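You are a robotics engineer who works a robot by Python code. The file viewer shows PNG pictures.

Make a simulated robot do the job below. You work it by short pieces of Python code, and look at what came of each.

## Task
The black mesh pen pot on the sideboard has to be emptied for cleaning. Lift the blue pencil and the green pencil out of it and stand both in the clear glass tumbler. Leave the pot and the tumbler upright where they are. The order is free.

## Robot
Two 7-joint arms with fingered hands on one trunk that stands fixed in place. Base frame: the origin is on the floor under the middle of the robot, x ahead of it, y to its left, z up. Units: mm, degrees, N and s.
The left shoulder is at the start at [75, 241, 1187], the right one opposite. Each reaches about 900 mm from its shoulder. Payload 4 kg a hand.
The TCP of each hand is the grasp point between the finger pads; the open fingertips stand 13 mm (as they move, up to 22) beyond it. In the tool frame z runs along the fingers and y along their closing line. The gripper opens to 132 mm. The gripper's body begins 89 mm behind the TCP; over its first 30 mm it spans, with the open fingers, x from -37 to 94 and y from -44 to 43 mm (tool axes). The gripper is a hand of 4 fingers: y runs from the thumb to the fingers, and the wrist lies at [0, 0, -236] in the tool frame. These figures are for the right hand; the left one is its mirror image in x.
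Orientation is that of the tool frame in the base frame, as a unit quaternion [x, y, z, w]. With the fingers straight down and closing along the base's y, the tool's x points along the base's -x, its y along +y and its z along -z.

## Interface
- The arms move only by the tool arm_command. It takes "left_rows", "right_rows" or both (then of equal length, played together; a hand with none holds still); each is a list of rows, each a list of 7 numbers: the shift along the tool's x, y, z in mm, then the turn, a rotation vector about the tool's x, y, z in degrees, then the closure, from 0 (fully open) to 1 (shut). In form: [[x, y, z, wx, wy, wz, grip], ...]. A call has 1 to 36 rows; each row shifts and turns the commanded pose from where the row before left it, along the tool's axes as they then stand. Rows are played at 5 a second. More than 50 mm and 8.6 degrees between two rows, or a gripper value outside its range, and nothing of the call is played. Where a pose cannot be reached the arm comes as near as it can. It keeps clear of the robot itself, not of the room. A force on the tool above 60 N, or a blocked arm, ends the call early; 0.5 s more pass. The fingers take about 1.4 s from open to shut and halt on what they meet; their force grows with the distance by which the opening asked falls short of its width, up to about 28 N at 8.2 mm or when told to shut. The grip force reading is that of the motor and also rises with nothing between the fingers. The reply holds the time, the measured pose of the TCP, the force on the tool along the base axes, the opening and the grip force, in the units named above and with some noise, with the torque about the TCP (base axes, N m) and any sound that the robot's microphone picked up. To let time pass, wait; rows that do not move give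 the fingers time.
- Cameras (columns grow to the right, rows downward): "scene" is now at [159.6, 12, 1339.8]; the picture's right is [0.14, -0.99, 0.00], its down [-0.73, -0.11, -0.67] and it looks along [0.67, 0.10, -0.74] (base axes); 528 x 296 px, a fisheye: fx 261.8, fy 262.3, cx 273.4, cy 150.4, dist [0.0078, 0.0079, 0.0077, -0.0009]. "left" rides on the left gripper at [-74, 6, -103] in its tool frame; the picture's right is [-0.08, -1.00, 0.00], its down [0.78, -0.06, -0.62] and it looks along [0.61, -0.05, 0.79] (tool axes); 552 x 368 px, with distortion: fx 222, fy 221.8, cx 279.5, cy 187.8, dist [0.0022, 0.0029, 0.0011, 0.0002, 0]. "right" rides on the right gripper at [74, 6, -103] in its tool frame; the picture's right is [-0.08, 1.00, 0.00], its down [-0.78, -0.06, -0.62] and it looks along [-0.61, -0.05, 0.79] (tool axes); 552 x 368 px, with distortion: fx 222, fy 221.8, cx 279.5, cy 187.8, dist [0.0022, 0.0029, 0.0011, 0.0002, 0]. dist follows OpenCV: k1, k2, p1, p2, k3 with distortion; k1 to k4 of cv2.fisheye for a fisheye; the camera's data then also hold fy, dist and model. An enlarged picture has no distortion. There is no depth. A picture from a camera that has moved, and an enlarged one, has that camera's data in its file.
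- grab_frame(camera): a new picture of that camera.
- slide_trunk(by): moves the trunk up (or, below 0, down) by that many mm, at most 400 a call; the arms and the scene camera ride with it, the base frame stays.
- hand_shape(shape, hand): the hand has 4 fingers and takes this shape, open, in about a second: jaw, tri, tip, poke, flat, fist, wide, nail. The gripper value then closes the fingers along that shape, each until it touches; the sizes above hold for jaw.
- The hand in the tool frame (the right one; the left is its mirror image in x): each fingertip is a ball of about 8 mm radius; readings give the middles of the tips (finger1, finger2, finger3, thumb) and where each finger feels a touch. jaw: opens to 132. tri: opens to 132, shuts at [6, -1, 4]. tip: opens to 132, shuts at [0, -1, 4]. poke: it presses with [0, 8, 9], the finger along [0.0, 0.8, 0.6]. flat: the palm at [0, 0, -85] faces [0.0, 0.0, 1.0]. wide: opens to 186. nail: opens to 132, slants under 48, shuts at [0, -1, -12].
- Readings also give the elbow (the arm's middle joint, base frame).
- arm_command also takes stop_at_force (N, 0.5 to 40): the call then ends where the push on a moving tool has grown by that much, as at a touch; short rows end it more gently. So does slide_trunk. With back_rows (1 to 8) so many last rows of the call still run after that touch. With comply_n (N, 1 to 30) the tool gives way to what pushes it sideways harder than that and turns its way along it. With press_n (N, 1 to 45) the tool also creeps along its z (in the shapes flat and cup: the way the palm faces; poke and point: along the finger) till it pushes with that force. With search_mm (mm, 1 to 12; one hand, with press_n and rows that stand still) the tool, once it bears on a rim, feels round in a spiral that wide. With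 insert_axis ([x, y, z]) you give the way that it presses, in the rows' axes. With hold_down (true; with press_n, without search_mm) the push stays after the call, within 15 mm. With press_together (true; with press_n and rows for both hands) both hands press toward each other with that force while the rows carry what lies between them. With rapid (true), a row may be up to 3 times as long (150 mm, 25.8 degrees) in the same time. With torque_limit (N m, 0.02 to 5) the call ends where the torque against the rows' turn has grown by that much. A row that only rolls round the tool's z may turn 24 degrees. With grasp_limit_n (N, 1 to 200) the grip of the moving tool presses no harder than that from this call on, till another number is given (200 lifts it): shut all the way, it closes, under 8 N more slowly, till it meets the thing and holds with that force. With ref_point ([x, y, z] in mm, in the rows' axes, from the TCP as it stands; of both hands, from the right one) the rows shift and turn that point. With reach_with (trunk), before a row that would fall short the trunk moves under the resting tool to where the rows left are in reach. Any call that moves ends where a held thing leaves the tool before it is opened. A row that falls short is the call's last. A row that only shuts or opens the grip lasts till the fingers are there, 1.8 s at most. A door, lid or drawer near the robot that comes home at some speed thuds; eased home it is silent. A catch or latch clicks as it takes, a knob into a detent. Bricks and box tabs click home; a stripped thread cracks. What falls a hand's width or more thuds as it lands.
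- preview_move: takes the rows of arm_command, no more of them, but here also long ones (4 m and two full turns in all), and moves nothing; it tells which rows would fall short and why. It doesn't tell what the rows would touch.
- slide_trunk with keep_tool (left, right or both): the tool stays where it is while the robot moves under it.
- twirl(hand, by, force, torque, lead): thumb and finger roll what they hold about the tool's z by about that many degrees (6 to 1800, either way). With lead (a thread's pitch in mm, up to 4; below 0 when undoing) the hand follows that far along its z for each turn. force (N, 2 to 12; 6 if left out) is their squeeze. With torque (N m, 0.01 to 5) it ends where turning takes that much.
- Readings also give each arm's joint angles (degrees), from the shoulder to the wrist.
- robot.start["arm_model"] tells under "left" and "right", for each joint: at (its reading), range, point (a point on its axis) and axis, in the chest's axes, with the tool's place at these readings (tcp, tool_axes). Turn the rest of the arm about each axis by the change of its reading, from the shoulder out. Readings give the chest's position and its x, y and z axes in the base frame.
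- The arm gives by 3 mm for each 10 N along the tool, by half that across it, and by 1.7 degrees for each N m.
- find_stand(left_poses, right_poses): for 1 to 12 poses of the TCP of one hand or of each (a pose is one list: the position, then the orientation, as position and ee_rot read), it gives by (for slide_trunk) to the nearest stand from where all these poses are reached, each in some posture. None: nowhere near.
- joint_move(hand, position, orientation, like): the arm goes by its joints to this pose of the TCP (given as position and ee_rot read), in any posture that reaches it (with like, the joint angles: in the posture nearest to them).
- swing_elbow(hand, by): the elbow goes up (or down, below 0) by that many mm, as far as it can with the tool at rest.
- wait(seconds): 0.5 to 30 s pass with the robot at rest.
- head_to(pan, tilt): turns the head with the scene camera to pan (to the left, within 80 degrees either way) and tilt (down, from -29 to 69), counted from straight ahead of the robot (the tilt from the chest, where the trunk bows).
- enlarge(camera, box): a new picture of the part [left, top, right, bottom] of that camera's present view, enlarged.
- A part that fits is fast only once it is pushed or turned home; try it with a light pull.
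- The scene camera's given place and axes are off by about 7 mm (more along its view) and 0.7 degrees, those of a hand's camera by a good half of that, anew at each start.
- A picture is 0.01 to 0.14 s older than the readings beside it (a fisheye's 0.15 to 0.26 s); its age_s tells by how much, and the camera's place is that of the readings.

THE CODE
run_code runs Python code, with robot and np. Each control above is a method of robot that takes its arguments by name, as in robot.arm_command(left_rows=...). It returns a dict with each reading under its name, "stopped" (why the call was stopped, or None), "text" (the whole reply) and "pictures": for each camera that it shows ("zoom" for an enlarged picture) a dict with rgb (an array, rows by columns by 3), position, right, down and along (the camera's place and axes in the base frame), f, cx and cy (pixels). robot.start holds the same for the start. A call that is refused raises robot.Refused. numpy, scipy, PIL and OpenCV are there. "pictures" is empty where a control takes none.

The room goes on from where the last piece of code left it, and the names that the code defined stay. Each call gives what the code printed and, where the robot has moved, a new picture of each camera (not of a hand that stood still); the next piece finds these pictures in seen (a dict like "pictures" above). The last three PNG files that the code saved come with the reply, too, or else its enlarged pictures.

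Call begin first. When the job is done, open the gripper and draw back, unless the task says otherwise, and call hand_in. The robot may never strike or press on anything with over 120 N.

Request:
begin()

```text
The code runs in /workdir/runs/start0.
time: 0.0
left_position: [334.8, 443.3, 1190.0]
left_ee_rot: [0.0, 1.0, 0.0, 0.0]
left_wrist_force: [0.4, -1.0, 0.1]
left_torque: [0.02, 0.0, -0.01]
left_finger_gap: 131.5
left_finger_force: 0.1
left_shape: jaw
left_fingertips: [[-23.7, 74.2, 5.6], [0.0, 74.4, 5.7], [23.0, 73.9, 5.4], [0.1, -75.8, 3.7]]
left_joint angles: [169.6, -15.7, -56.3, 114.9, 23.3, -70.6, 26.9]
left_elbow: [184.1, 173.6, 1504.8]
right_position: [460.2, 1.7, 1172.8]
right_ee_rot: [0.0, 1.0, -0.001, 0.0]
right_wrist_force: [-0.2, 0.6, -0.1]
right_torque: [0.01, -0.03, 0.01]
right_finger_gap: 131.7
right_finger_force: 0.0
right_shape: jaw
right_fingertips: [[22.5, 73.7, 5.1], [0.7, 74.1, 4.9], [-23.1, 73.5, 4.8], [-0.3, -75.4, 3.6]]
right_joint angles: [159.8, -0.1, 44.0, 91.1, -18.6, -70.6, -42.6]
right_elbow: [242.5, -218.4, 1488.0]
trunk travel left (down, up): [-200.0, 151.0]
chest position: [54.9, 0.0, 1189.5]
chest axes: [[0.9952, -0.0002, -0.0977], [0.0002, 1.0, 0.0], [0.0977, 0.0, 0.9952]]
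head pan, tilt: [8.2, 47.8]
at 0 s; pictures: scene, right, left
```

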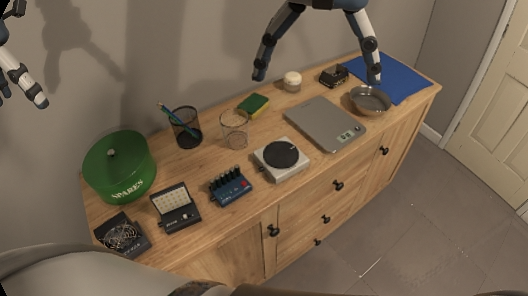

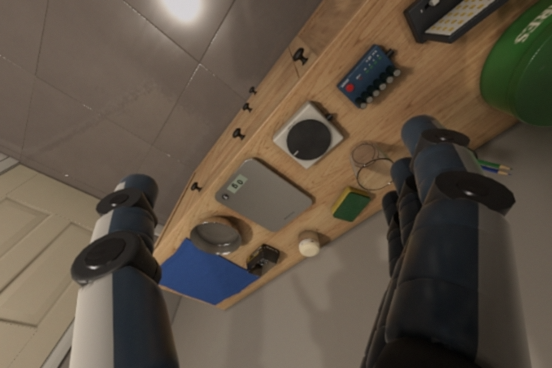

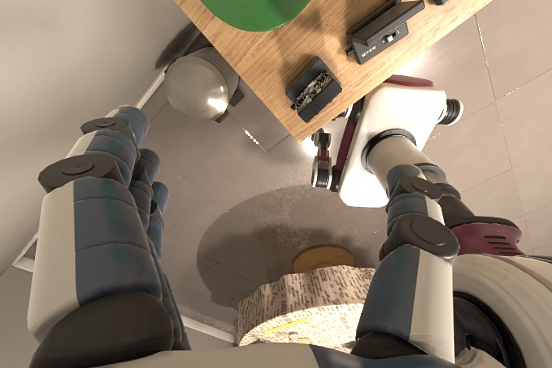

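```python
import json
print({k:(v if k not in('pictures','text') else None) for k,v in robot.start.items()})
for k,p in robot.start['pictures'].items():
    print(k,{a:(b if a!='rgb' else b.shape) for a,b in p.items()})
r=robot.enlarge(camera='scene',box=[140,80,280,170])
print({a:(b if a!='rgb' else b.shape) for a,b in r['pictures']['zoom'].items()})
z0=r['pictures']['zoom']
r=robot.enlarge(camera='right',box=[330,110,530,230])
z1=r['pictures']['zoom']
```

```text
{'stopped': None, 'text': None, 'time': 0.0, 'left_position': [334.8, 443.3, 1190.0], 'left_ee_rot': [0.0, 1.0, 0.0, 0.0], 'left_wrist_force': [0.4, -1.0, 0.1], 'left_torque': [0.02, 0.0, -0.01], 'left_finger_gap': 131.5, 'left_finger_force': 0.1, 'left_shape': 'jaw', 'left_fingertips': [[-23.7, 74.2, 5.6], [0.0, 74.4, 5.7], [23.0, 73.9, 5.4], [0.1, -75.8, 3.7]], 'left_joint angles': [169.6, -15.7, -56.3, 114.9, 23.3, -70.6, 26.9], 'left_elbow': [184.1, 173.6, 1504.8], 'right_position': [460.2, 1.7, 1172.8], 'right_ee_rot': [0.0, 1.0, -0.001, 0.0], 'right_wrist_force': [-0.2, 0.6, -0.1], 'right_torque': [0.01, -0.03, 0.01], 'right_finger_gap': 131.7, 'right_finger_force': 0.0, 'right_shape': 'jaw', 'right_fingertips': [[22.5, 73.7, 5.1], [0.7, 74.1, 4.9], [-23.1, 73.5, 4.8], [-0.3, -75.4, 3.6]], 'right_joint angles': [159.8, -0.1, 44.0, 91.1, -18.6, -70.6, -42.6], 'right_elbow': [242.5, -218.4, 1488.0], 'trunk travel left (down, up)': [-200.0, 151.0], 'chest position': [54.9, 0.0, 1189.5], 'chest axes': [[0.9952, -0.0002, -0.0977], [0.0002, 1.0, 0.0], [0.0977, 0.0, 0.9952]], 'head pan, tilt': [8.2, 47.8], 'pictures': None, 'arm_model': {'left': {'at': [169.6, -15.68, -56.34, 114.92, 23.33, -70.58, 26.95], 'range': [[-66.0, 170.0], [-23.0, 147.0], [-147.0, 147.0], [2.0, 144.0], [-164.0, 164.0], [-115.0, 115.0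], [-172.0, 172.0]], 'point': [[20.0, 170.2, 0.0], [20.0, 241.2, 0.0], [37.9, 213.4, 97.5], [97.5, 172.8, 328.7], [156.2, 260.9, 327.1], [254.9, 441.9, 264.8], [260.3, 441.9, 210.0]], 'axis': [[0.0, -1.0, 0.0], [-0.9836, 0.0, 0.1806], [-0.1739, 0.2702, -0.947], [-0.7916, 0.5337, 0.2976], [-0.458, -0.8406, 0.2891], [0.887, -0.4534, 0.0871], [-0.0977, 0.0, 0.9952]], 'slides': [False, False, False, False, False, False, False], 'tcp': [278.0, 441.9, 29.6], 'tool_axes': [[-0.9952, 0.0003, -0.0977], [0.0003, 1.0, 0.0], [0.0977, 0.0, -0.9952]]}, 'right': {'at': [159.82, -0.11, 43.98, 91.14, -18.61, -70.59, -42.58], 'range': [[-66.0, 170.0], [-23.0, 147.0], [-147.0, 147.0], [2.0, 144.0], [-164.0, 164.0], [-115.0, 115.0], [-172.0, 172.0]], 'point': [[20.0, -170.2, 0.0], [20.0, -241.2, 0.0], [55.5, -241.0, 96.6], [158.9, -219.4, 314.5], [237.6, -148.5, 315.7], [381.5, 1.0, 257.9], [386.8, 1.0, 203.2]], 'axis': [[0.0, -1.0, 0.0], [0.9386, 0.0, -0.345], [0.345, 0.002, 0.9386], [-0.6522, 0.7196, 0.2382], [0.6679, 0.6942, -0.2682], [0.7325, -0.6769, 0.072], [0.0978, 0.0, -0.9952]], 'slides': [False, False, False, False, False, False, False], 'tcp': [404.6, 1.0, 22.7], 'tool_axes': [[-0.9952, 0.0004, -0.0978], [0.0004, 1.0, 0.0], [0.0978, 0.0, -0.9952]]}}}
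scene {'position': array([ 159.6,   12. , 1339.8]), 'right': array([ 0.1426, -0.9898,  0.    ]), 'down': array([-0.7328, -0.1055, -0.6722]), 'along': array([ 0.6653,  0.0958, -0.7404]), 'f': 261.8, 'cx': 273.4, 'cy': 150.4, 'fy': 262.3, 'dist': array([ 0.0078,  0.0079,  0.0077, -0.0009]), 'model': 'fisheye', 'age_s': 0.211, 'rgb': (296, 528, 3)}
right {'position': array([ 385.9,    5.9, 1274.9]), 'right': array([7.79e-02, 9.97e-01, 6.00e-04]), 'down': array([ 0.7855, -0.0618,  0.6157]), 'along': array([ 0.6138, -0.0475, -0.788 ]), 'f': 222.0, 'cx': 279.5, 'cy': 187.8, 'fy': 221.8, 'dist': array([0.0022, 0.0029, 0.0011, 0.0002, 0.    ]), 'model': 'radial', 'age_s': 0.087, 'rgb': (368, 552, 3)}
left {'position': array([ 410.2,  448.1, 1294.2]), 'right': array([ 7.800e-02, -9.969e-01, -1.000e-04]), 'down': array([-0.7855, -0.0615,  0.6158]), 'along': array([-0.614 , -0.048 , -0.7879]), 'f': 222.0, 'cx': 279.5, 'cy': 187.8, 'fy': 221.8, 'dist': array([0.0022, 0.0029, 0.0011, 0.0002, 0.    ]), 'model': 'radial', 'age_s': 0.076, 'rgb': (368, 552, 3)}
{'position': array([ 159.6,   12. , 1339.8]), 'right': array([ 0.1426, -0.9898,  0.    ]), 'down': array([-0.7328, -0.1055, -0.6722]), 'along': array([ 0.6653,  0.0958, -0.7404]), 'f': 883.6, 'cx': 505.0, 'cy': 360.7, 'age_s': 0.211, 'rgb': (528, 528, 3)}
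at 0 s; pictures: 002_zoom.png, 003_zoom.png
```

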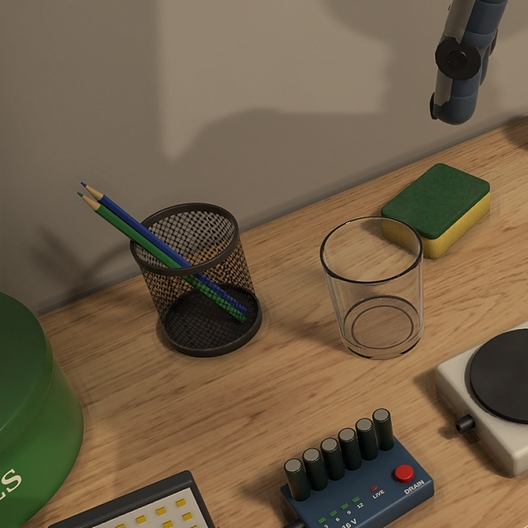

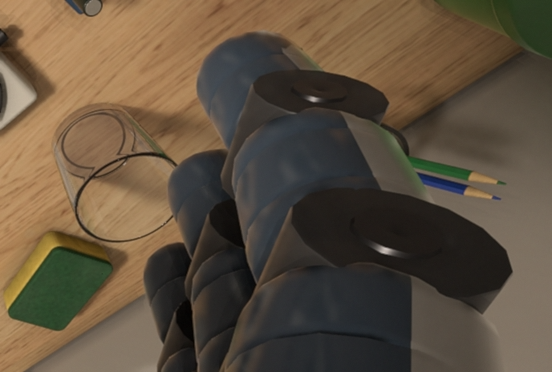

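```python
import cv2
from scipy.spatial.transform import Rotation as Rot
from PIL import Image, ImageDraw
def ray(p,u,v):
    x=(u-p['cx'])/p['f']; y=(v-p['cy'])/p.get('fy',p['f'])
    if 'dist' in p:
        K=np.array([[p['f'],0,p['cx']],[0,p.get('fy',p['f']),p['cy']],[0,0,1.]])
        pt=np.array([[[u,v]]],float)
        if p.get('model')=='fisheye': x,y=cv2.fisheye.undistortPoints(pt,K,np.array(p['dist'],float))[0,0]
        else: x,y=cv2.undistortPoints(pt,K,np.array(p['dist'],float))[0,0]
    d=x*np.array(p['right'])+y*np.array(p['down'])+np.array(p['along'])
    return np.array(p['position'],float), d/np.linalg.norm(d)
def proj(p,P):
    P=np.atleast_2d(np.array(P,float))-p['position']
    c=np.stack([P@p['right'],P@p['down'],P@p['along']],1)
    K=np.array([[p['f'],0,p['cx']],[0,p.get('fy',p['f']),p['cy']],[0,0,1.]])
    if 'dist' in p:
        if p.get('model')=='fisheye': return cv2.fisheye.projectPoints(c[None],np.zeros(3),np.zeros(3),K,np.array(p['dist'],float))[0][0]
        return cv2.projectPoints(c,np.zeros(3),np.zeros(3),K,np.array(p['dist'],float))[0][:,0]
    return np.stack([c[:,0]/c[:,2]*p['f']+p['cx'],c[:,1]/c[:,2]*p.get('fy',p['f'])+p['cy']],1)
def tri(obs):
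    A=np.zeros((3,3));b=np.zeros(3);rs=[]
    for p,u,v in obs:
        o,d=ray(p,u,v);M=np.eye(3)-np.outer(d,d);A+=M;b+=M@o;rs.append((o,d))
    X=np.linalg.solve(A,b)
    return X.round(1),[round(float(np.linalg.norm(np.cross(X-o,d))),1) for o,d in rs]
def onz(p,u,v,z):
    o,d=ray(p,u,v);return (o+d*(z-o[2])/d[2]).round(1)
print('blue tip',tri([(z0,81,183),(z1,501,198)]))
print('green tip',tri([(z0,77,193),(z1,507,183)]))
print('glass top',tri([(z0,371,250),(z1,127,197)]))
print('glass bottom',tri([(z0,382,326),(z1,95,143)]))
S=robot.start['pictures']
print('red btn',tri([(z0,404,472),(S['right'],350,88)]))
print('sponge top',tri([(z0,436,200),(z1,62,290)]))
```

```text
blue tip (array([639.2, 393.8, 950.7]), [0.9, 0.9])
green tip (array([627.7, 391.3, 950.6]), [0.9, 0.9])
glass top (array([669.5, 190.7, 884.1]), [1.2, 1.2])
glass bottom (array([671.2, 191.9, 797.6]), [0.6, 0.6])
red btn (array([506.4, 132.6, 825.2]), [1.4, 1.4])
sponge top (array([828.8, 176.3, 815.1]), [1.1, 1.1])
at 0 s; pictures: none, as the robot has not moved
```

```python
zt=790
print('pot bottom',onz(z0,210,318,zt), 'pot rim at 885',onz(z0,186,237,885),onz(z0,186,237,890),onz(z0,186,237,880))
print('rim l,r',onz(z0,131,247,885),onz(z0,240,226,885))
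print('glass rim l,r',onz(z0,321,254,884),onz(z0,422,246,884))
print('back edge',onz(z0,45,313,zt),onz(z0,300,212,zt),onz(z0,527,115,zt))
print('pencil bottoms',onz(z0,243,318,zt+5),onz(z0,248,313,zt+5))
s=S['scene']
print('corners',onz(s,80,172,zt),onz(s,442,87,zt),onz(s,378,50,zt),onz(s,263,208,zt))
print('green tin',onz(s,113,155,900),onz(s,130,175,zt))
r=robot.enlarge(camera='scene',box=[148,92,212,156]); z2=r['pictures']['zoom']
r=robot.enlarge(camera='scene',box=[60,70,260,270]); z3=r['pictures']['zoom']
```

```text
pot bottom [666.8 347.  790. ] pot rim at 885 [663.7 341.3 885. ] [658.2 337.7 890. ] [669.3 344.9 880. ]
rim l,r [645.9 379.5 885. ] [683.1 303.4 885. ]
glass rim l,r [660.3 229.6 884. ] [680.9 153.3 884. ]
back edge [652.  493.6 790. ] [821.8 312.8 790. ] [1026.4  111.8  790. ]
pencil bottoms [666.3 315.5 795. ] [672.9 313.3 795. ]
corners [474.4 678.1 790. ] [1146.8 -619.2  790. ] [1418.7 -349.8  790. ] [465.8  81.3 790. ]
green tin [481.  470.3 900. ] [500.  478.8 790. ]
at 0 s; pictures: 004_zoom.png, 005_zoom.png
```

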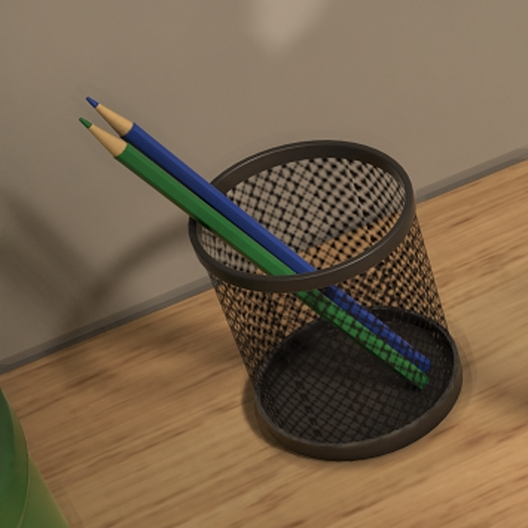

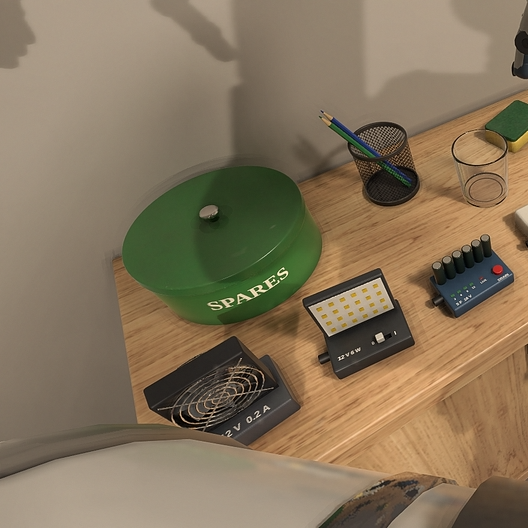

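```python
last=dict(robot.start)
grip={'left':0.0,'right':0.0}
def pose(h,r=None):
    r=r or last
    return np.array(r[h+'_position'],float),Rot.from_quat(r[h+'_ee_rot'])
def frame(z,y):
    z=np.array(z,float);z/=np.linalg.norm(z);y=np.array(y,float);y-=z*(y@z);y/=np.linalg.norm(y)
    return Rot.from_matrix(np.stack([np.cross(y,z),y,z],1))
def rows_to(P0,R0,P1,R1,g,step=30,ang=6,g0=None):
    P1=np.array(P1,float)
    rv=(R0.inv()*R1).as_rotvec()
    n=max(1,int(np.ceil(max(np.linalg.norm(P1-P0)/step,np.degrees(np.linalg.norm(rv))/ang))))
    rows=[];R=R0
    for i in range(n):
        d=R.inv().apply((P1-P0)/n)
        gg=g if g0 is None else g0+(g-g0)*(i+1)/n
        rows.append([float(x) for x in [*d,*np.degrees(rv/n),gg]])
        R=R*Rot.from_rotvec(rv/n)
    return rows
def show(r,h):
    print('t',r['time'],'stopped',r['stopped'],{k[len(h)+1:]:r[k] for k in r if k.startswith(h+'_')})
def upd(r):
    global last
    last={**last,**{k:v for k,v in r.items() if k not in('pictures',)}}
    return r
def move(h,P,R=None,g=None,step=30,ang=6,quiet=False,**kw):
    P0,R0=pose(h)
    if R is None:R=R0
    if g is not None: grip[h]=g
    rows=rows_to(P0,R0,P,R,grip[h],step,ang)
    while rows:
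        r=upd(robot.arm_command(**{h+'_rows':rows[:36]},**kw));rows=rows[36:]
        if r['stopped']:break
    if not quiet or r['stopped']:show(r,h)
    return r
def prev(h,P,R):
    P0,R0=pose(h)
    r=robot.preview_move(**{h+'_rows':rows_to(P0,R0,P,R,grip[h],40,8)[:36]});print(r['text'])
Rv=frame([0.78,-0.02,-0.62],[0,1,0])
prev('left',[540,360,1080],Rv)
Rg=frame([0.78,-0.02,-0.62],[-0.36,0.8,-0.48])
prev('left',[637,380,925],Rg)
```

```text
left hand would fall short: row 2, 3, 4, 5, 6, 7 (row 2: the arm would meet the robot's body; short by 18.0 mm and 4.0 degrees; another posture of the arm reaches the last pose; with reach_with the robot looks for a place from which the rows are in reach)
left fingertips at the last pose, as now bent (base frame): [[560.0, 433.0, 1095.0], [545.0, 433.0, 1077.0], [531.0, 433.0, 1059.0], [542.0, 283.0, 1079.0]]
every row is in reach
left fingertips at the last pose, as now bent (base frame): [[626.0, 451.0, 902.0], [615.0, 438.0, 887.0], [603.0, 424.0, 873.0], [668.0, 318.0, 960.0]]
at 0 s; pictures: scene
```

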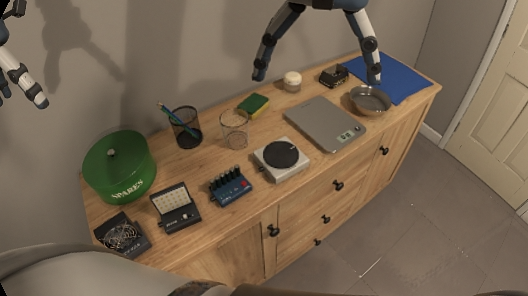

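```python
def yawtilt(yaw,tilt,roll=0):
    # fingers down, then tilt forward by tilt deg, yaw about base z
    c,s=np.cos(np.radians(yaw)),np.sin(np.radians(yaw));t=np.radians(tilt)
    R=frame([c*np.sin(t),s*np.sin(t),-np.cos(t)],[-s,c,0])
    return R*Rot.from_rotvec([0,0,np.radians(roll)])
prev('right',[600,120,1040],yawtilt(65,20))
prev('right',[680,60,1020],yawtilt(90,25))
prev('left',[540,350,1050],Rg)
print(robot.find_stand(left_poses=[[637,380,925,*Rg.as_quat()],[610,440,1050,*Rg.as_quat()]])['text'])
```

```text
every row is in reach
right fingertips at the last pose, as now bent (base frame): [[525.0, 133.0, 1027.0], [534.0, 152.0, 1035.0], [543.0, 172.0, 1042.0], [669.0, 89.0, 1035.0]]
every row is in reach
right fingertips at the last pose, as now bent (base frame): [[606.0, 41.0, 1005.0], [606.0, 62.0, 1014.0], [606.0, 82.0, 1024.0], [755.0, 61.0, 1015.0]]
every row is in reach
left fingertips at the last pose, as now bent (base frame): [[529.0, 421.0, 1026.0], [517.0, 407.0, 1012.0], [506.0, 394.0, 998.0], [571.0, 287.0, 1085.0]]
by: 0.0
at 0 s; pictures: scene
```

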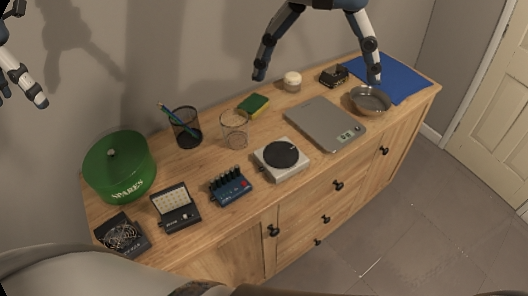

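```python
r=move('right',[600,120,1040],yawtilt(65,20))
p=robot.grab_frame(camera='right')['pictures']['right']
u,v=proj(p,[655,355,875])[0];print(u,v)
z4=robot.enlarge(camera='right',box=[int(u-70),int(v-47),int(u+70),int(v+47)])['pictures']['zoom']
```

```text
t 2.9 stopped None {'position': [599.9, 120.3, 1038.7], 'ee_rot': [-0.53, 0.83, 0.095, 0.147], 'wrist_force': [0.0, 0.1, 0.0], 'torque': [-0.02, -0.05, -0.01], 'finger_gap': 131.7, 'finger_force': 0.0, 'shape': 'jaw', 'fingertips': [[22.5, 73.7, 5.1], [0.7, 74.1, 4.9], [-23.1, 73.5, 4.8], [-0.3, -75.4, 3.6]], 'joint angles': [126.5, -3.6, 53.7, 70.7, -41.2, -50.7, -101.5], 'elbow': [376.0, -195.4, 1350.2]}
312.44197509658386 174.85137695190465
at 3 s; pictures: scene, right, 016_zoom.png
```

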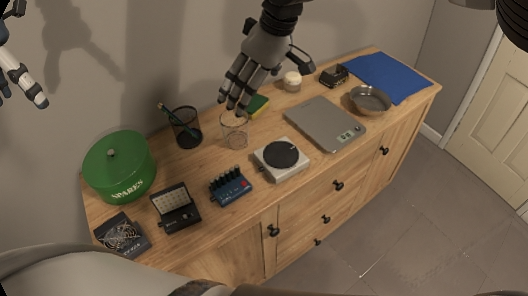

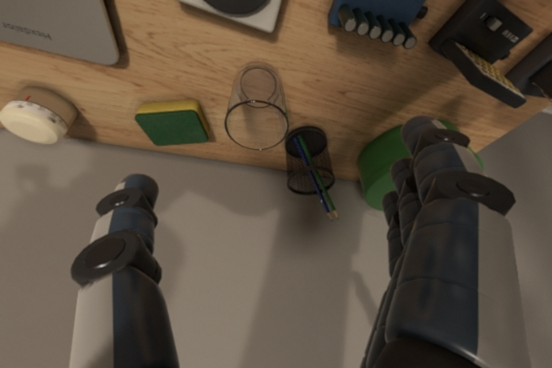

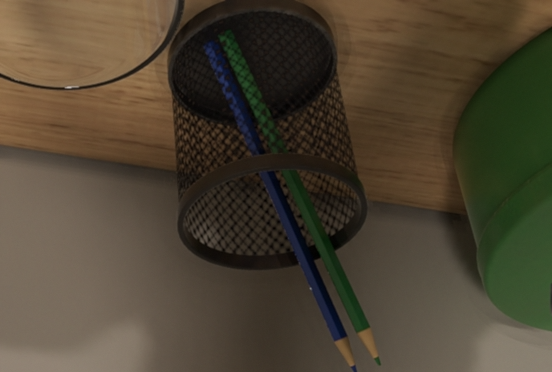

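```python
z5=robot.enlarge(camera='right',box=[255,120,375,230])['pictures']['zoom']
r=upd(robot.hand_shape(shape='tip',hand='left'));show(r,'left')
r=move('left',[540,350,1050],Rg,g=0.0)
r=upd(robot.arm_command(left_rows=[[0,0,0,0,0,0,0.7]]));grip['left']=0.7;show(r,'left')
```

```text
t 3.8 stopped None {'position': [334.8, 443.3, 1190.0], 'ee_rot': [0.0, 1.0, 0.0, 0.0], 'wrist_force': [0.2, 0.6, 0.2], 'torque': [0.01, -0.01, 0.0], 'finger_gap': 131.5, 'finger_force': 0.1, 'shape': 'tip', 'fingertips': [[-23.3, 99.2, -8.5], [0.0, 74.4, 5.7], [22.9, 99.0, -8.6], [-0.4, -76.4, 3.2]], 'joint angles': [169.6, -15.7, -56.3, 114.9, 23.3, -70.6, 27.0], 'elbow': [185.9, 173.8, 1504.5]}
t 6.5 stopped None {'position': [539.3, 349.7, 1051.7], 'ee_rot': [-0.281, 0.856, -0.146, 0.409], 'wrist_force': [-0.5, 0.2, 0.2], 'torque': [-0.06, -0.02, -0.03], 'finger_gap': 131.5, 'finger_force': 0.0, 'shape': 'tip', 'fingertips': [[-23.3, 102.6, -12.0], [0.0, 74.4, 5.7], [22.6, 102.7, -11.7], [-0.3, -75.5, 3.5]], 'joint angles': [154.3, -9.5, -30.4, 136.6, 134.2, -48.5, -13.7], 'elbow': [274.7, 197.9, 1464.2]}
t 9.0 stopped None {'position': [539.3, 349.8, 1051.7], 'ee_rot': [-0.281, 0.856, -0.146, 0.409], 'wrist_force': [0.3, 0.3, 0.6], 'mean force': [0.08, -0.09, -0.01], 'torque': [0.02, 0.0, -0.04], 'finger_gap': 37.7, 'finger_force': 0.1, 'shape': 'tip', 'fingertips': [[-22.3, 103.1, -12.6], [0.4, 26.3, 5.8], [23.3, 103.2, -12.6], [-0.2, -28.9, 4.6]], 'joint angles': [154.3, -9.5, -30.4, 136.6, 134.2, -48.5, -13.7], 'elbow': [274.7, 197.9, 1464.2]}
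at 9 s; pictures: scene, left, 018_zoom.png
```

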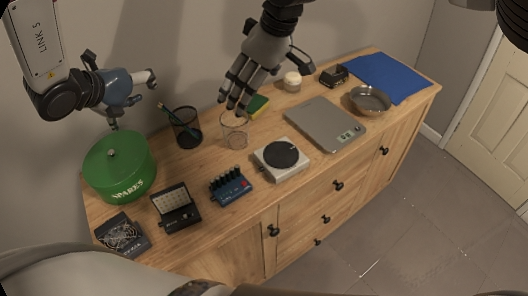

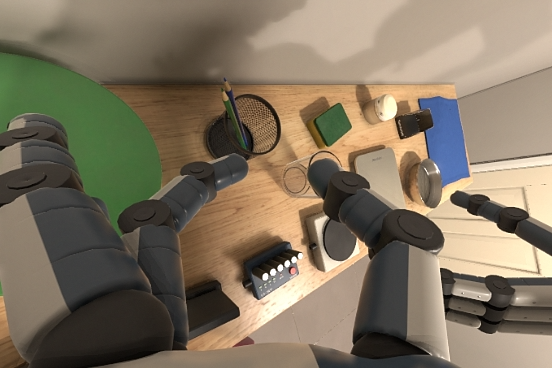

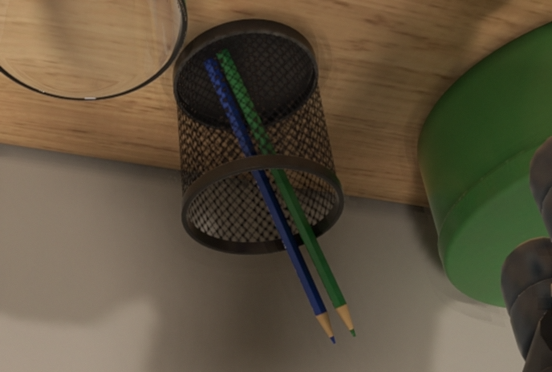

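```python
L1=seen['left']
z6=robot.enlarge(camera='left',box=[180,68,318,160])['pictures']['zoom']
print({a:(b if a!='rgb' else b.shape) for a,b in z6.items()})
z7=robot.enlarge(camera='left',box=[200,130,368,242])['pictures']['zoom']
z8=robot.enlarge(camera='scene',box=[60,60,210,210])['pictures']['zoom']
```

```text
{'position': array([ 495.4,  400.7, 1158.7]), 'right': array([ 0.4008, -0.7514,  0.5242]), 'down': array([-0.8589, -0.5073, -0.0705]), 'along': array([ 0.3189, -0.422 , -0.8487]), 'f': 888.1, 'cx': 398.0, 'cy': 481.9, 'age_s': 0.087, 'rgb': (372, 552, 3)}
at 9 s; pictures: 023_zoom.png, 024_zoom.png, 025_zoom.png
```

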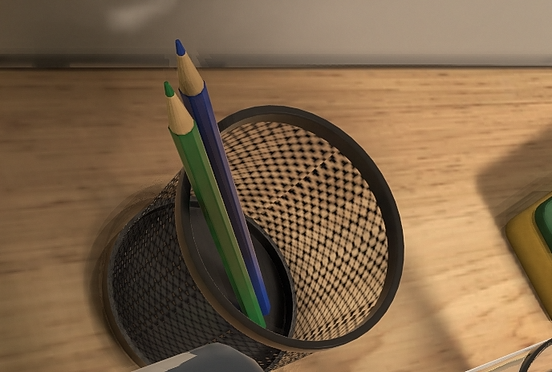

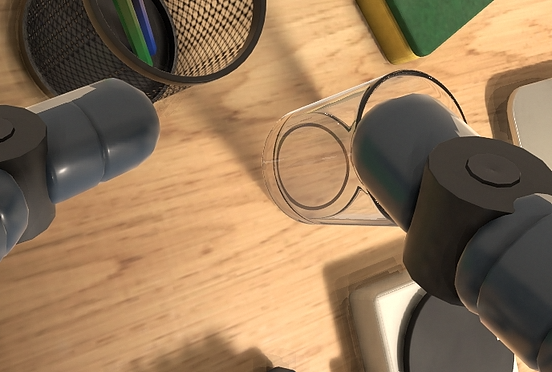

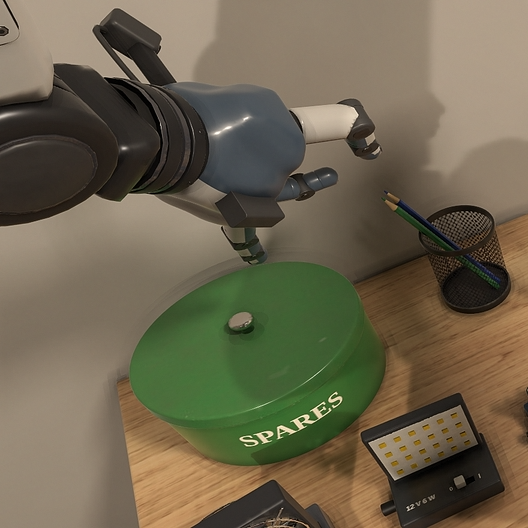

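```python
print('blue tip',tri([(z2,86,97),(z5,334,344),(z6,178,40),(z1,501,198)]))
print('green tip',tri([(z2,79,118),(z5,355,337),(z6,167,82),(z1,507,183)]))
print('blue tip LR',tri([(z5,334,344),(z6,178,40)]))
print('green tip LR',tri([(z5,355,337),(z6,167,82)]))
print('blue cone base',tri([(z2,127,130),(z5,322,313),(z6,191,85)]))
print('green cone base',tri([(z2,120,151),(z5,341,306),(z6,180,124)]))
print('blue bot',tri([(z2,429,368),(z5,210,60),(z6,265,311)]))
print('green bot',tri([(z2,426,384),(z5,223,53),(z6,261,326)]))
from scipy.optimize import least_squares
def fitcircle(obs,x0):
    def f(x):
        out=[]
        for p,pts in obs:
            for u,v in pts:
                o,d=ray(p,u,v);X=o+d*(x[2]-o[2])/d[2];out.append(np.hypot(*(X[:2]-x[:2]))-x[3])
        return out
    s=least_squares(f,x0);return s.x.round(1),np.round(s.fun,1)
print('pot rim',fitcircle([(z2,[(190,226),(330,141),(414,195),(280,286),(240,164),(385,250)]),(z6,[(270,106),(404,245),(310,349),(176,200),(360,150),(215,305)]),(z5,[(182,215),(343,205),(265,253)])],[665,344,885,40]))
print('tin top',fitcircle([(z8,[(130,375),(290,262),(362,315),(230,420),(180,295),(320,385)]),(L1,[(20,54),(100,83),(145,130),(161,175),(140,215)])],[490,470,890,110]))
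print('glass rim',fitcircle([(z0,[(321,254),(422,246),(375,217),(368,283)]),(z1,[(75,208),(135,153),(110,241),(90,172),(165,160)]),(z7,[(405,72),(465,115),(362,105),(440,85)])],[670,191,884,40]))
```

```text
blue tip (array([643.4, 401.4, 948.3]), [4.3, 5.9, 4.3, 2.2])
green tip (array([631.2, 398. , 948.7]), [4.5, 5.6, 4.2, 2.0])
blue tip LR (array([642.1, 404.5, 951.1]), [3.6, 3.6])
green tip LR (array([629.9, 401.2, 951.5]), [3.2, 3.2])
blue cone base (array([645., 393., 934.]), [5.4, 4.9, 4.3])
green cone base (array([633.4, 390. , 934. ]), [5.3, 4.9, 4.3])
blue bot (array([665.3, 315.6, 802.4]), [4.7, 4.4, 4.5])
green bot (array([657.1, 314.2, 802.3]), [4.9, 4.3, 3.5])
pot rim (array([651.6, 340. , 895. ,  42.8]), array([-7.4,  0.2,  3.7, -0.5, -4.7,  3.9, -0.7, -4.9, -2.3,  2.8, -4.5,
        1.7,  2.4, -1.5, 11.8]))
tin top (array([488.8, 493.6, 874. , 103. ]), array([-5.7,  5.3,  6.3, -1.9,  8.3,  9.7, -3. , -4. , -6.7, -1.3, -7.1]))
glass rim (array([671.1, 191.3, 882.5,  39.7]), array([ 0.3, -0.3,  2.8, -2.7,  0.5,  0.6,  2.6,  2.5, -1.4, -1.8, -1.9,
        2.6, -3.9]))
at 9 s; pictures: none, as the robot has not moved
```

```python
def overlay(p,pts,name,scale=2,rad=None):
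    im=Image.fromarray(p['rgb']).resize((p['rgb'].shape[1]*scale,p['rgb'].shape[0]*scale),Image.LANCZOS);d=ImageDraw.Draw(im)
    for i,P in enumerate(pts):
        u,v=(proj(p,P)[0]+0.5)*scale
        d.line([u-6,v,u+6,v],fill='red');d.line([u,v-6,u,v+6],fill='red')
        if rad and rad[i]:
            w=np.array(P)-p['position'];w/=np.linalg.norm(w);a=np.cross(w,[0.3,0.2,1]);a/=np.linalg.norm(a);b=np.cross(w,a)
            t=np.linspace(0,2*np.pi,50);q=(proj(p,P+rad[i]*(np.outer(np.cos(t),a)+np.outer(np.sin(t),b)))+0.5)*scale
            d.line([tuple(x) for x in q],fill='yellow')
    im.save(name)
P,R=pose('left')
tips=[P+R.apply(t) for t in last['left_fingertips']]
print('cam in tool',R.inv().apply(z7['position']-P),R.inv().apply(z7['right']),R.inv().apply(z7['along']))
overlay(z7,[tips[1],tips[3],P],'o1.png',rad=[8,8,0])
overlay(z8,[*tips,P],'o2.png',rad=[8,8,8,8,0])
```

```text
cam in tool [ -74.39341134    5.24172653 -102.00570892] [-0.07632948 -0.99709481  0.00199883] [ 0.61591831 -0.0455904   0.78653611]
at 9 s; pictures: o1.png, o2.png
```

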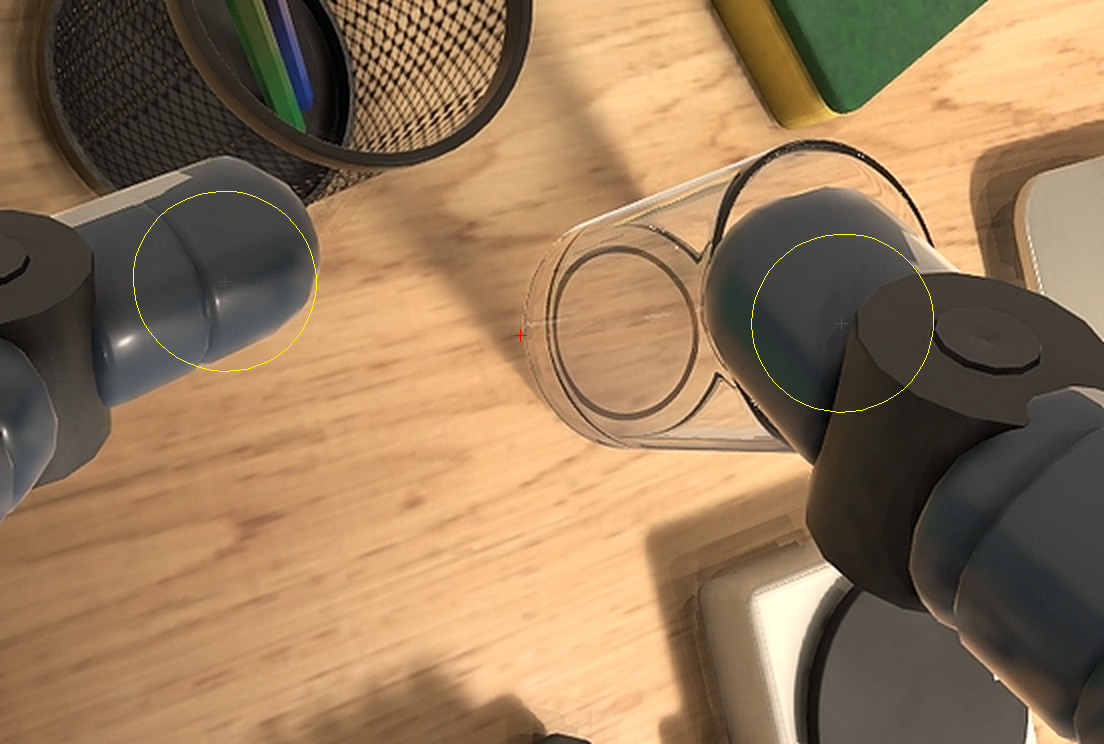

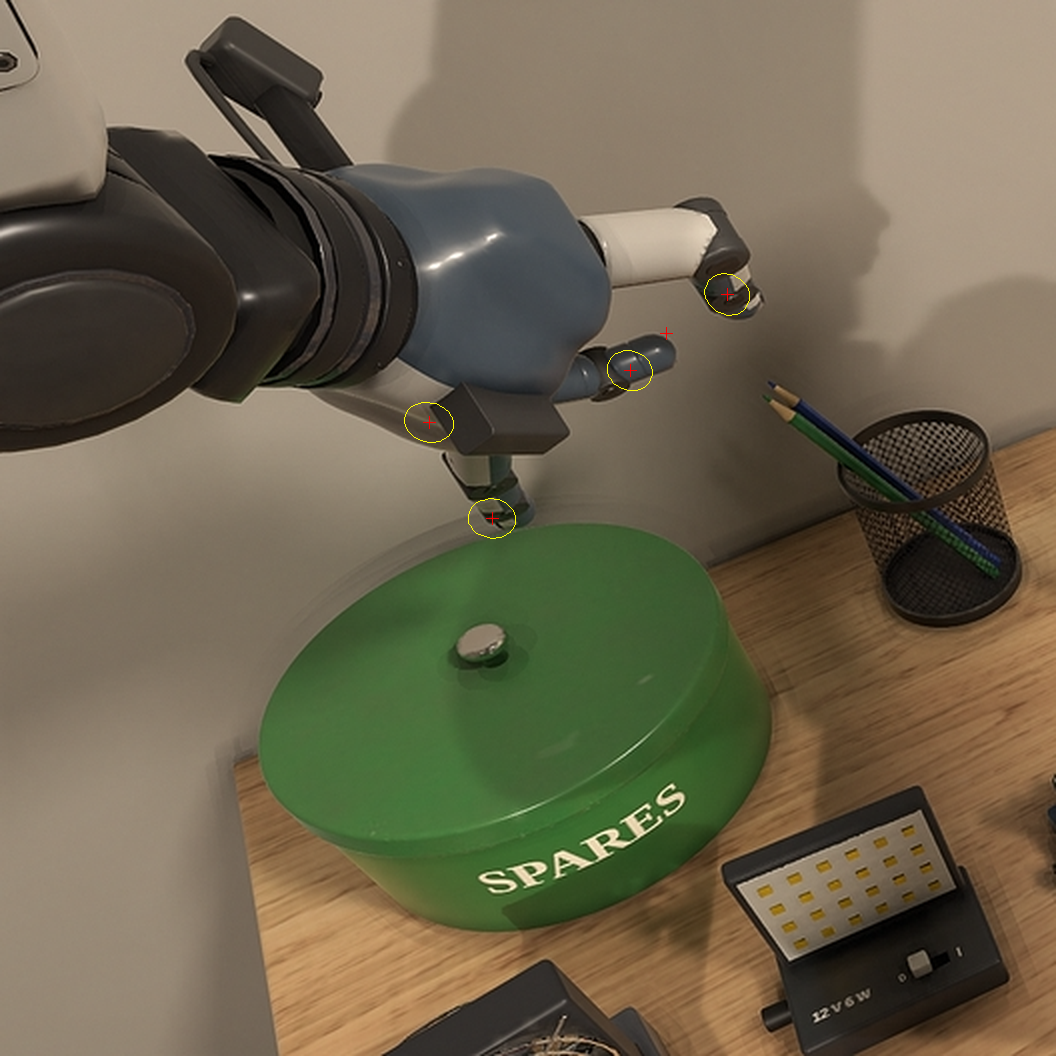

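```python
def zoomat(cam,X,w=120,h=None):
    p=robot.grab_frame(camera=cam)['pictures'][cam]
    H,W=p['rgb'].shape[:2];h=h or w*H/W
    u,v=proj(p,X)[0]
    u=min(max(u,w/2),W-w/2);v=min(max(v,h/2),H-h/2)
    z=robot.enlarge(camera=cam,box=[int(u-w/2),int(v-h/2),int(u+w/2),int(v+h/2)])['pictures']['zoom']
    z['cam']=cam
    if cam!='scene': z['tcp']=pose(cam)
    return z,p
z6['tcp']=pose('left');z6['cam']='left';L1['tcp']=pose('left')
r=move('left',[585,345,1010],Rg,quiet=True)
z9,L2=zoomat('left',[645,370,900],170)
r=move('left',[560,310,1020],frame([0.55,0.25,-0.8],[-0.5,0.85,0]))
z10,L3=zoomat('left',[645,370,900],170)
a=np.array([-0.152,0.49,0.858]);s=np.array([0.97,0.25,0]);s-=a*(s@a);s/=np.linalg.norm(s);n=np.cross(a,s)
th=np.radians(40)
Rf=frame(-a*np.cos(th)+s*np.sin(th),-n)
print(Rf.as_matrix().round(2))
prev('left',[560,330,1030],Rf)
```

```text
t 11.9 stopped None {'position': [559.1, 311.5, 1022.6], 'ee_rot': [-0.241, 0.916, 0.057, 0.316], 'wrist_force': [0.0, -0.2, -0.5], 'torque': [0.02, 0.0, 0.0], 'finger_gap': 38.8, 'finger_force': 0.0, 'shape': 'tip', 'fingertips': [[-22.4, 102.0, -12.0], [-0.1, 28.0, 4.1], [22.7, 102.4, -11.5], [-0.2, -28.9, 4.6]], 'joint angles': [156.5, -17.1, -12.4, 126.0, 150.6, -8.1, -26.7], 'elbow': [261.5, 145.3, 1462.8]}
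[[ 0.64  0.21  0.74]
 [ 0.52 -0.83 -0.21]
 [ 0.57  0.51 -0.64]]
left hand would fall short: row 1, 2, 3, 4, 5, 6, 7, 8, 9, 10, 11, 12, 13, 14, 15, 16, 17, 18, 19, 20, 21, 22 (row 1: the arm would meet the robot's body; short by 1.0 mm and 8.0 degrees; another posture of the arm reaches the last pose; with reach_with the robot looks for a place from which the rows are in reach)
left fingertips at the last pose, as now bent (base frame): [[560.0, 235.0, 1077.0], [571.0, 305.0, 1040.0], [589.0, 259.0, 1102.0], [558.0, 352.0, 1011.0]]
at 12 s; pictures: scene, left, 028_zoom.png, 031_zoom.png
```

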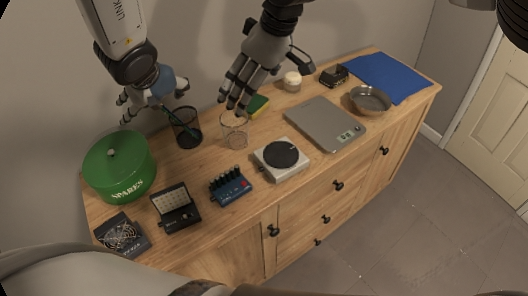

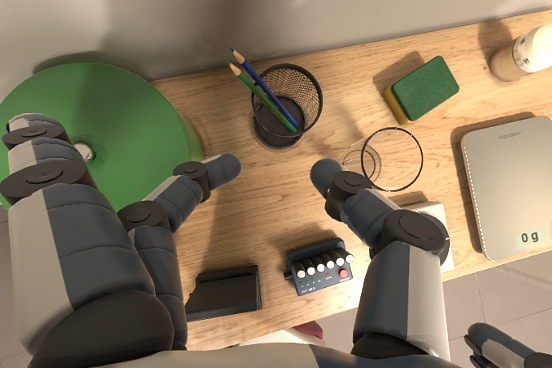

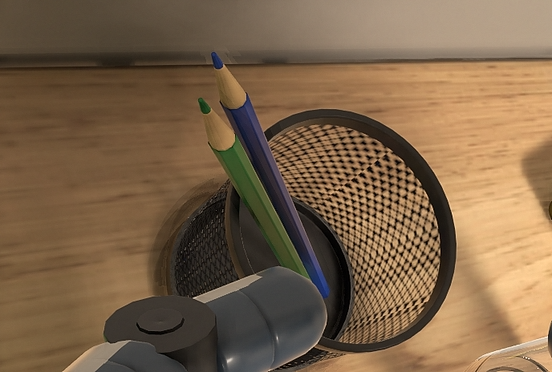

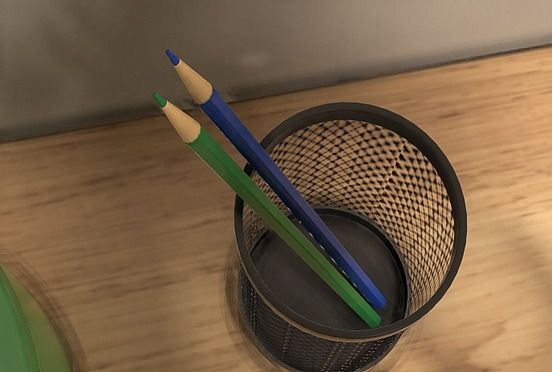

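```python
print('blue tip',tri([(z6,178,40),(z9,213,52),(z10,167,50)]))
print('green tip',tri([(z6,167,82),(z9,200,97),(z10,154,93)]))
print('blue bot',tri([(z6,265,311),(z9,323,293),(z10,382,304)]))
print('green bot',tri([(z6,261,326),(z10,376,323)]))
print('pot rim',fitcircle([(z6,[(270,106),(404,245),(310,349),(176,200),(360,150),(215,305)]),(z9,[(320,109),(456,240),(350,353),(225,220),(420,155)]),(z10,[(340,102),(467,215),(355,341),(234,215),(430,138),(270,305)])],[665,344,885,40]))
print('knob',tri([(z8,241,321),(L3,84,152)]))
print('tin top',fitcircle([(L3,[(0,108),(60,70),(120,72),(170,105),(190,145)]),(L1,[(20,54),(100,83),(145,130),(161,175),(140,215)]),(z8,[(130,375),(290,262),(362,315),(230,420),(180,295),(320,385)])],[490,470,890,110]))
print('back edge',onz(L3,160,82,790),onz(L3,500,18,790),onz(L1,110,84,790),onz(L1,450,84,790))
for ang in (60,-60,120,-120,170,-170):
    P,R=pose('left')
    rows=[[0,0,-4,0,0,ang/10,0.7]]*10
    print(ang,robot.preview_move(left_rows=rows)['text'].split('\n')[0])
```

```text
blue tip (array([641.9, 404.5, 946.3]), [0.6, 0.4, 0.8])
green tip (array([630. , 401.2, 946.5]), [0.6, 0.3, 0.7])
blue bot (array([662.4, 317.4, 800.2]), [0.6, 0.6, 0.8])
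green bot (array([654.3, 315.6, 800.3]), [0.6, 0.6])
pot rim (array([652.6, 342.1, 890.8,  42.4]), array([-0.7, -0.5, -0.8,  0.6, -1.8,  0.6, -0.6,  1.7,  1. , -0. ,  0.7,
        1.3, -0.2, -0.8, -0. ,  0.3, -0.6]))
knob (array([487.2, 484.5, 902.1]), [3.0, 3.0])
tin top (array([484.2, 490.4, 879.2, 102.2]), array([ 5.1, -2.3, -4.7, -3.6, -0.2,  0.7, -0.2, -4.4, -1.4, -9.5, -8.3,
        5.5,  8.2, -2.1,  6.3, 10.9]))
back edge [605.5 529.8 790. ] [1023.   116.9  790. ] [621.4 518.4 790. ] [1409.4 -275.6  790. ]
60 every row is in reach
-60 every row is in reach
120 every row is in reach
-120 every row is in reach
170 left hand would fall short: row 10 (row 10: the arm would meet the robot's body; short by 4.0 mm and 15.0 degrees; another posture of the arm reaches the last pose; with reach_with the robot looks for a place from which the rows are in reach)
-170 every row is in reach
at 12 s; pictures: scene
```

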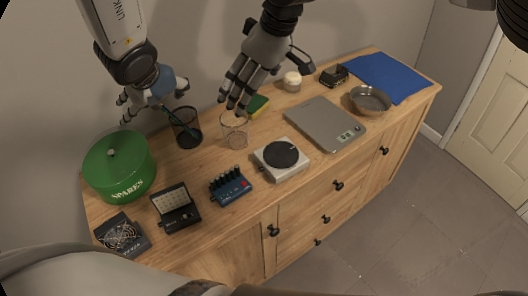

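```python
Gt=np.array([630,401.2,946.5]);Gb=np.array([654.3,315.6,800.3]);Bt=np.array([641.9,404.5,946.3]);Bb=np.array([662.4,317.4,800.2])
a=(Gt-Gb);print(np.linalg.norm(a));a/=np.linalg.norm(a)
s=Bt-Gt;s-=a*(s@a);s/=np.linalg.norm(s);n=np.cross(a,s);print(a,s,n)
th=np.radians(40)
Rf=frame(-a*np.cos(th)+s*np.sin(th),-n)
prev('right',[680,0,1010],yawtilt(90,25))
r=move('right',[680,0,1010],yawtilt(90,25))
P,R=pose('left')
def path_rows(h,wps,g,step=30,ang=6):
    P0,R0=pose(h);rows=[]
    for P1,R1 in wps:
        rows+=rows_to(P0,R0,P1,R1,g,step,ang);P0,R0=np.array(P1,float),R1
    return rows
rows=[[0,0,-3,0,0,-16,0.7]]*10
R1=R*Rot.from_rotvec([0,0,np.radians(-160)]);P1=P+R.apply([0,0,-30])
Gg=Gt-a*32
print(np.degrees((R1.inv()*Rf).as_rotvec()))
rows2=rows+rows_to(P1,R1,Gg-Rf.apply([0,0,70]),Rf,0.7,40,8)+[[0,0,35,0,0,0,0.7]]*2+[[*(Rf.inv().apply(a*40)),0,0,0,0.7]]*3
print(len(rows2),robot.preview_move(left_rows=rows2)['text'])
```

```text
171.14990505401983
[-0.1419808   0.50014635  0.85422192] [ 0.96123301  0.27573229 -0.00167389] [-0.23637376  0.82086865 -0.51990587]
every row is in reach
right fingertips at the last pose, as now bent (base frame): [[606.0, -19.0, 997.0], [606.0, 2.0, 1006.0], [606.0, 23.0, 1016.0], [755.0, 2.0, 1007.0]]
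t 13.4 stopped None {'position': [679.6, 0.2, 1011.5], 'ee_rot': [0.691, -0.689, -0.155, -0.152], 'wrist_force': [0.7, -0.2, -0.2], 'torque': [0.0, 0.0, 0.01], 'finger_gap': 131.7, 'finger_force': 0.1, 'shape': 'jaw', 'fingertips': [[22.5, 73.7, 5.1], [0.7, 74.1, 4.9], [-23.1, 73.5, 4.8], [-0.3, -75.4, 3.6]], 'joint angles': [110.8, 8.4, 62.0, 50.5, -39.9, -67.2, -150.2], 'elbow': [413.6, -264.0, 1262.1]}
[-29.67573417   4.11779845 -27.93208174]
21 every row is in reach
left fingertips at the last pose, as now bent (base frame): [[619.0, 351.0, 1069.0], [629.0, 420.0, 1031.0], [649.0, 375.0, 1094.0], [615.0, 467.0, 1002.0]]
at 13 s; pictures: scene, right
```

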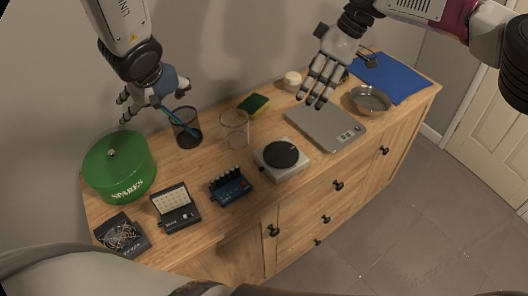

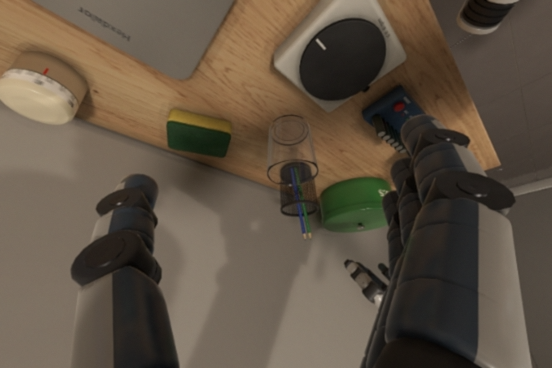

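```python
r=upd(robot.arm_command(left_rows=[[0,0,-4,0,0,-10,0.7]]*8));show(r,'left')
z11,L4=zoomat('left',[645,370,890],170)
if not r['stopped']:
    r=upd(robot.arm_command(left_rows=[[0,0,0,0,0,-10,0.7]]*8));show(r,'left')
    z12,L5=zoomat('left',[645,370,890],170)
```

```text
Traceback (most recent call last):
  File "code14", line 2, in <module>
    r=upd(robot.arm_command(left_rows=[[0,0,-4,0,0,-10,0.7]]*8));show(r,'left')
          ~~~~~~~~~~~~~~~~~^^^^^^^^^^^^^^^^^^^^^^^^^^^^^^^^^^^^
Refused: row 1 steps farther than a row can; nothing moved
at 13 s; pictures: scene
```

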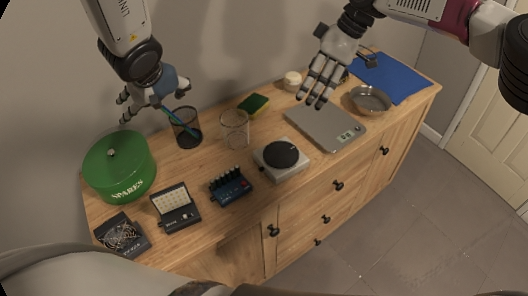

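```python
r=upd(robot.arm_command(left_rows=[[0,0,-3,0,0,-8,0.7]]*10));show(r,'left')
z11,L4=zoomat('left',[645,370,890],170)
if not r['stopped']:
    r=upd(robot.arm_command(left_rows=[[0,0,0,0,0,-8,0.7]]*10));show(r,'left')
    z12,L5=zoomat('left',[645,370,890],170)
```

```text
t 15.7 stopped None {'position': [543.5, 302.7, 1045.0], 'ee_rot': [0.774, -0.547, 0.16, -0.277], 'wrist_force': [0.5, 0.3, 0.8], 'torque': [0.02, 0.01, 0.04], 'finger_gap': 38.8, 'finger_force': 0.0, 'shape': 'tip', 'fingertips': [[-22.4, 102.0, -12.0], [-0.1, 28.0, 4.1], [22.7, 102.4, -11.5], [-0.2, -28.9, 4.6]], 'joint angles': [162.3, -15.8, -9.7, 128.7, 155.3, -4.9, 47.4], 'elbow': [230.2, 151.2, 1481.0]}
t 18.2 stopped None {'position': [542.9, 303.4, 1045.0], 'ee_rot': [0.944, 0.076, 0.301, -0.109], 'wrist_force': [-0.7, 0.1, -0.5], 'torque': [-0.04, -0.02, -0.01], 'finger_gap': 38.8, 'finger_force': 0.0, 'shape': 'tip', 'fingertips': [[-22.4, 102.0, -12.0], [-0.1, 28.0, 4.1], [22.7, 102.4, -11.5], [-0.2, -28.9, 4.6]], 'joint angles': [162.6, -15.9, -9.8, 128.7, 150.3, -4.7, 132.4], 'elbow': [234.0, 152.9, 1483.0]}
at 18 s; pictures: scene, left, 049_zoom.png, 052_zoom.png
```

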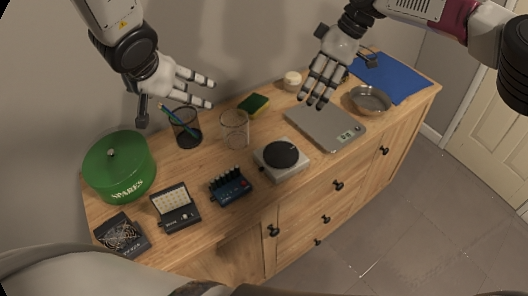

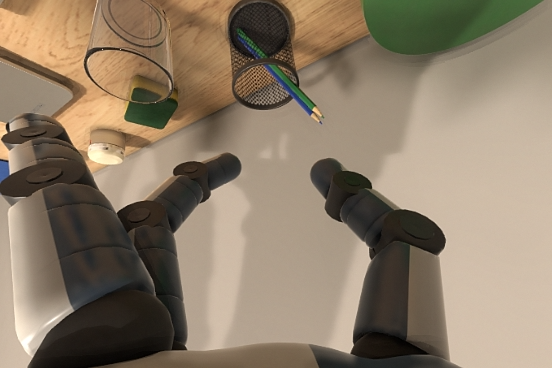

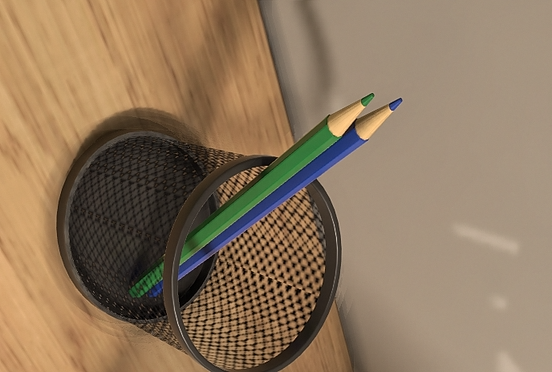

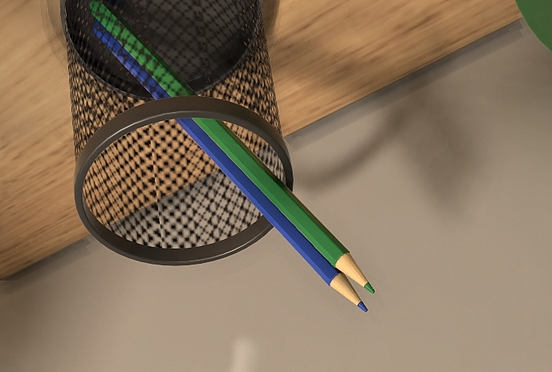

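```python
Pp=Gg-Rf.apply([0,0,70]);print(Pp)
prev('left',Pp,Rf)
r=move('left',Pp,Rf,step=20,ang=5)
z13,L6=zoomat('left',[640,375,900],220)
z14,R2=zoomat('right',[630,375,900],110)
```

```text
[583.67912662 399.60810888 965.04625208]
every row is in reach
left fingertips at the last pose, as now bent (base frame): [[585.0, 306.0, 1014.0], [595.0, 375.0, 977.0], [615.0, 330.0, 1039.0], [580.0, 422.0, 947.0]]
t 20.4 stopped None {'position': [584.5, 397.9, 966.7], 'ee_rot': [0.885, 0.217, 0.358, 0.206], 'wrist_force': [0.0, -0.5, 0.1], 'torque': [-0.02, 0.03, 0.01], 'finger_gap': 38.8, 'finger_force': 0.1, 'shape': 'tip', 'fingertips': [[-22.4, 102.0, -12.0], [-0.1, 28.0, 4.1], [22.7, 102.4, -11.5], [-0.2, -28.9, 4.6]], 'joint angles': [151.8, 37.5, -14.6, 115.9, 119.8, -21.5, 140.4], 'elbow': [246.5, 457.5, 1392.6]}
at 20 s; pictures: scene, left, 057_zoom.png, 059_zoom.png
```

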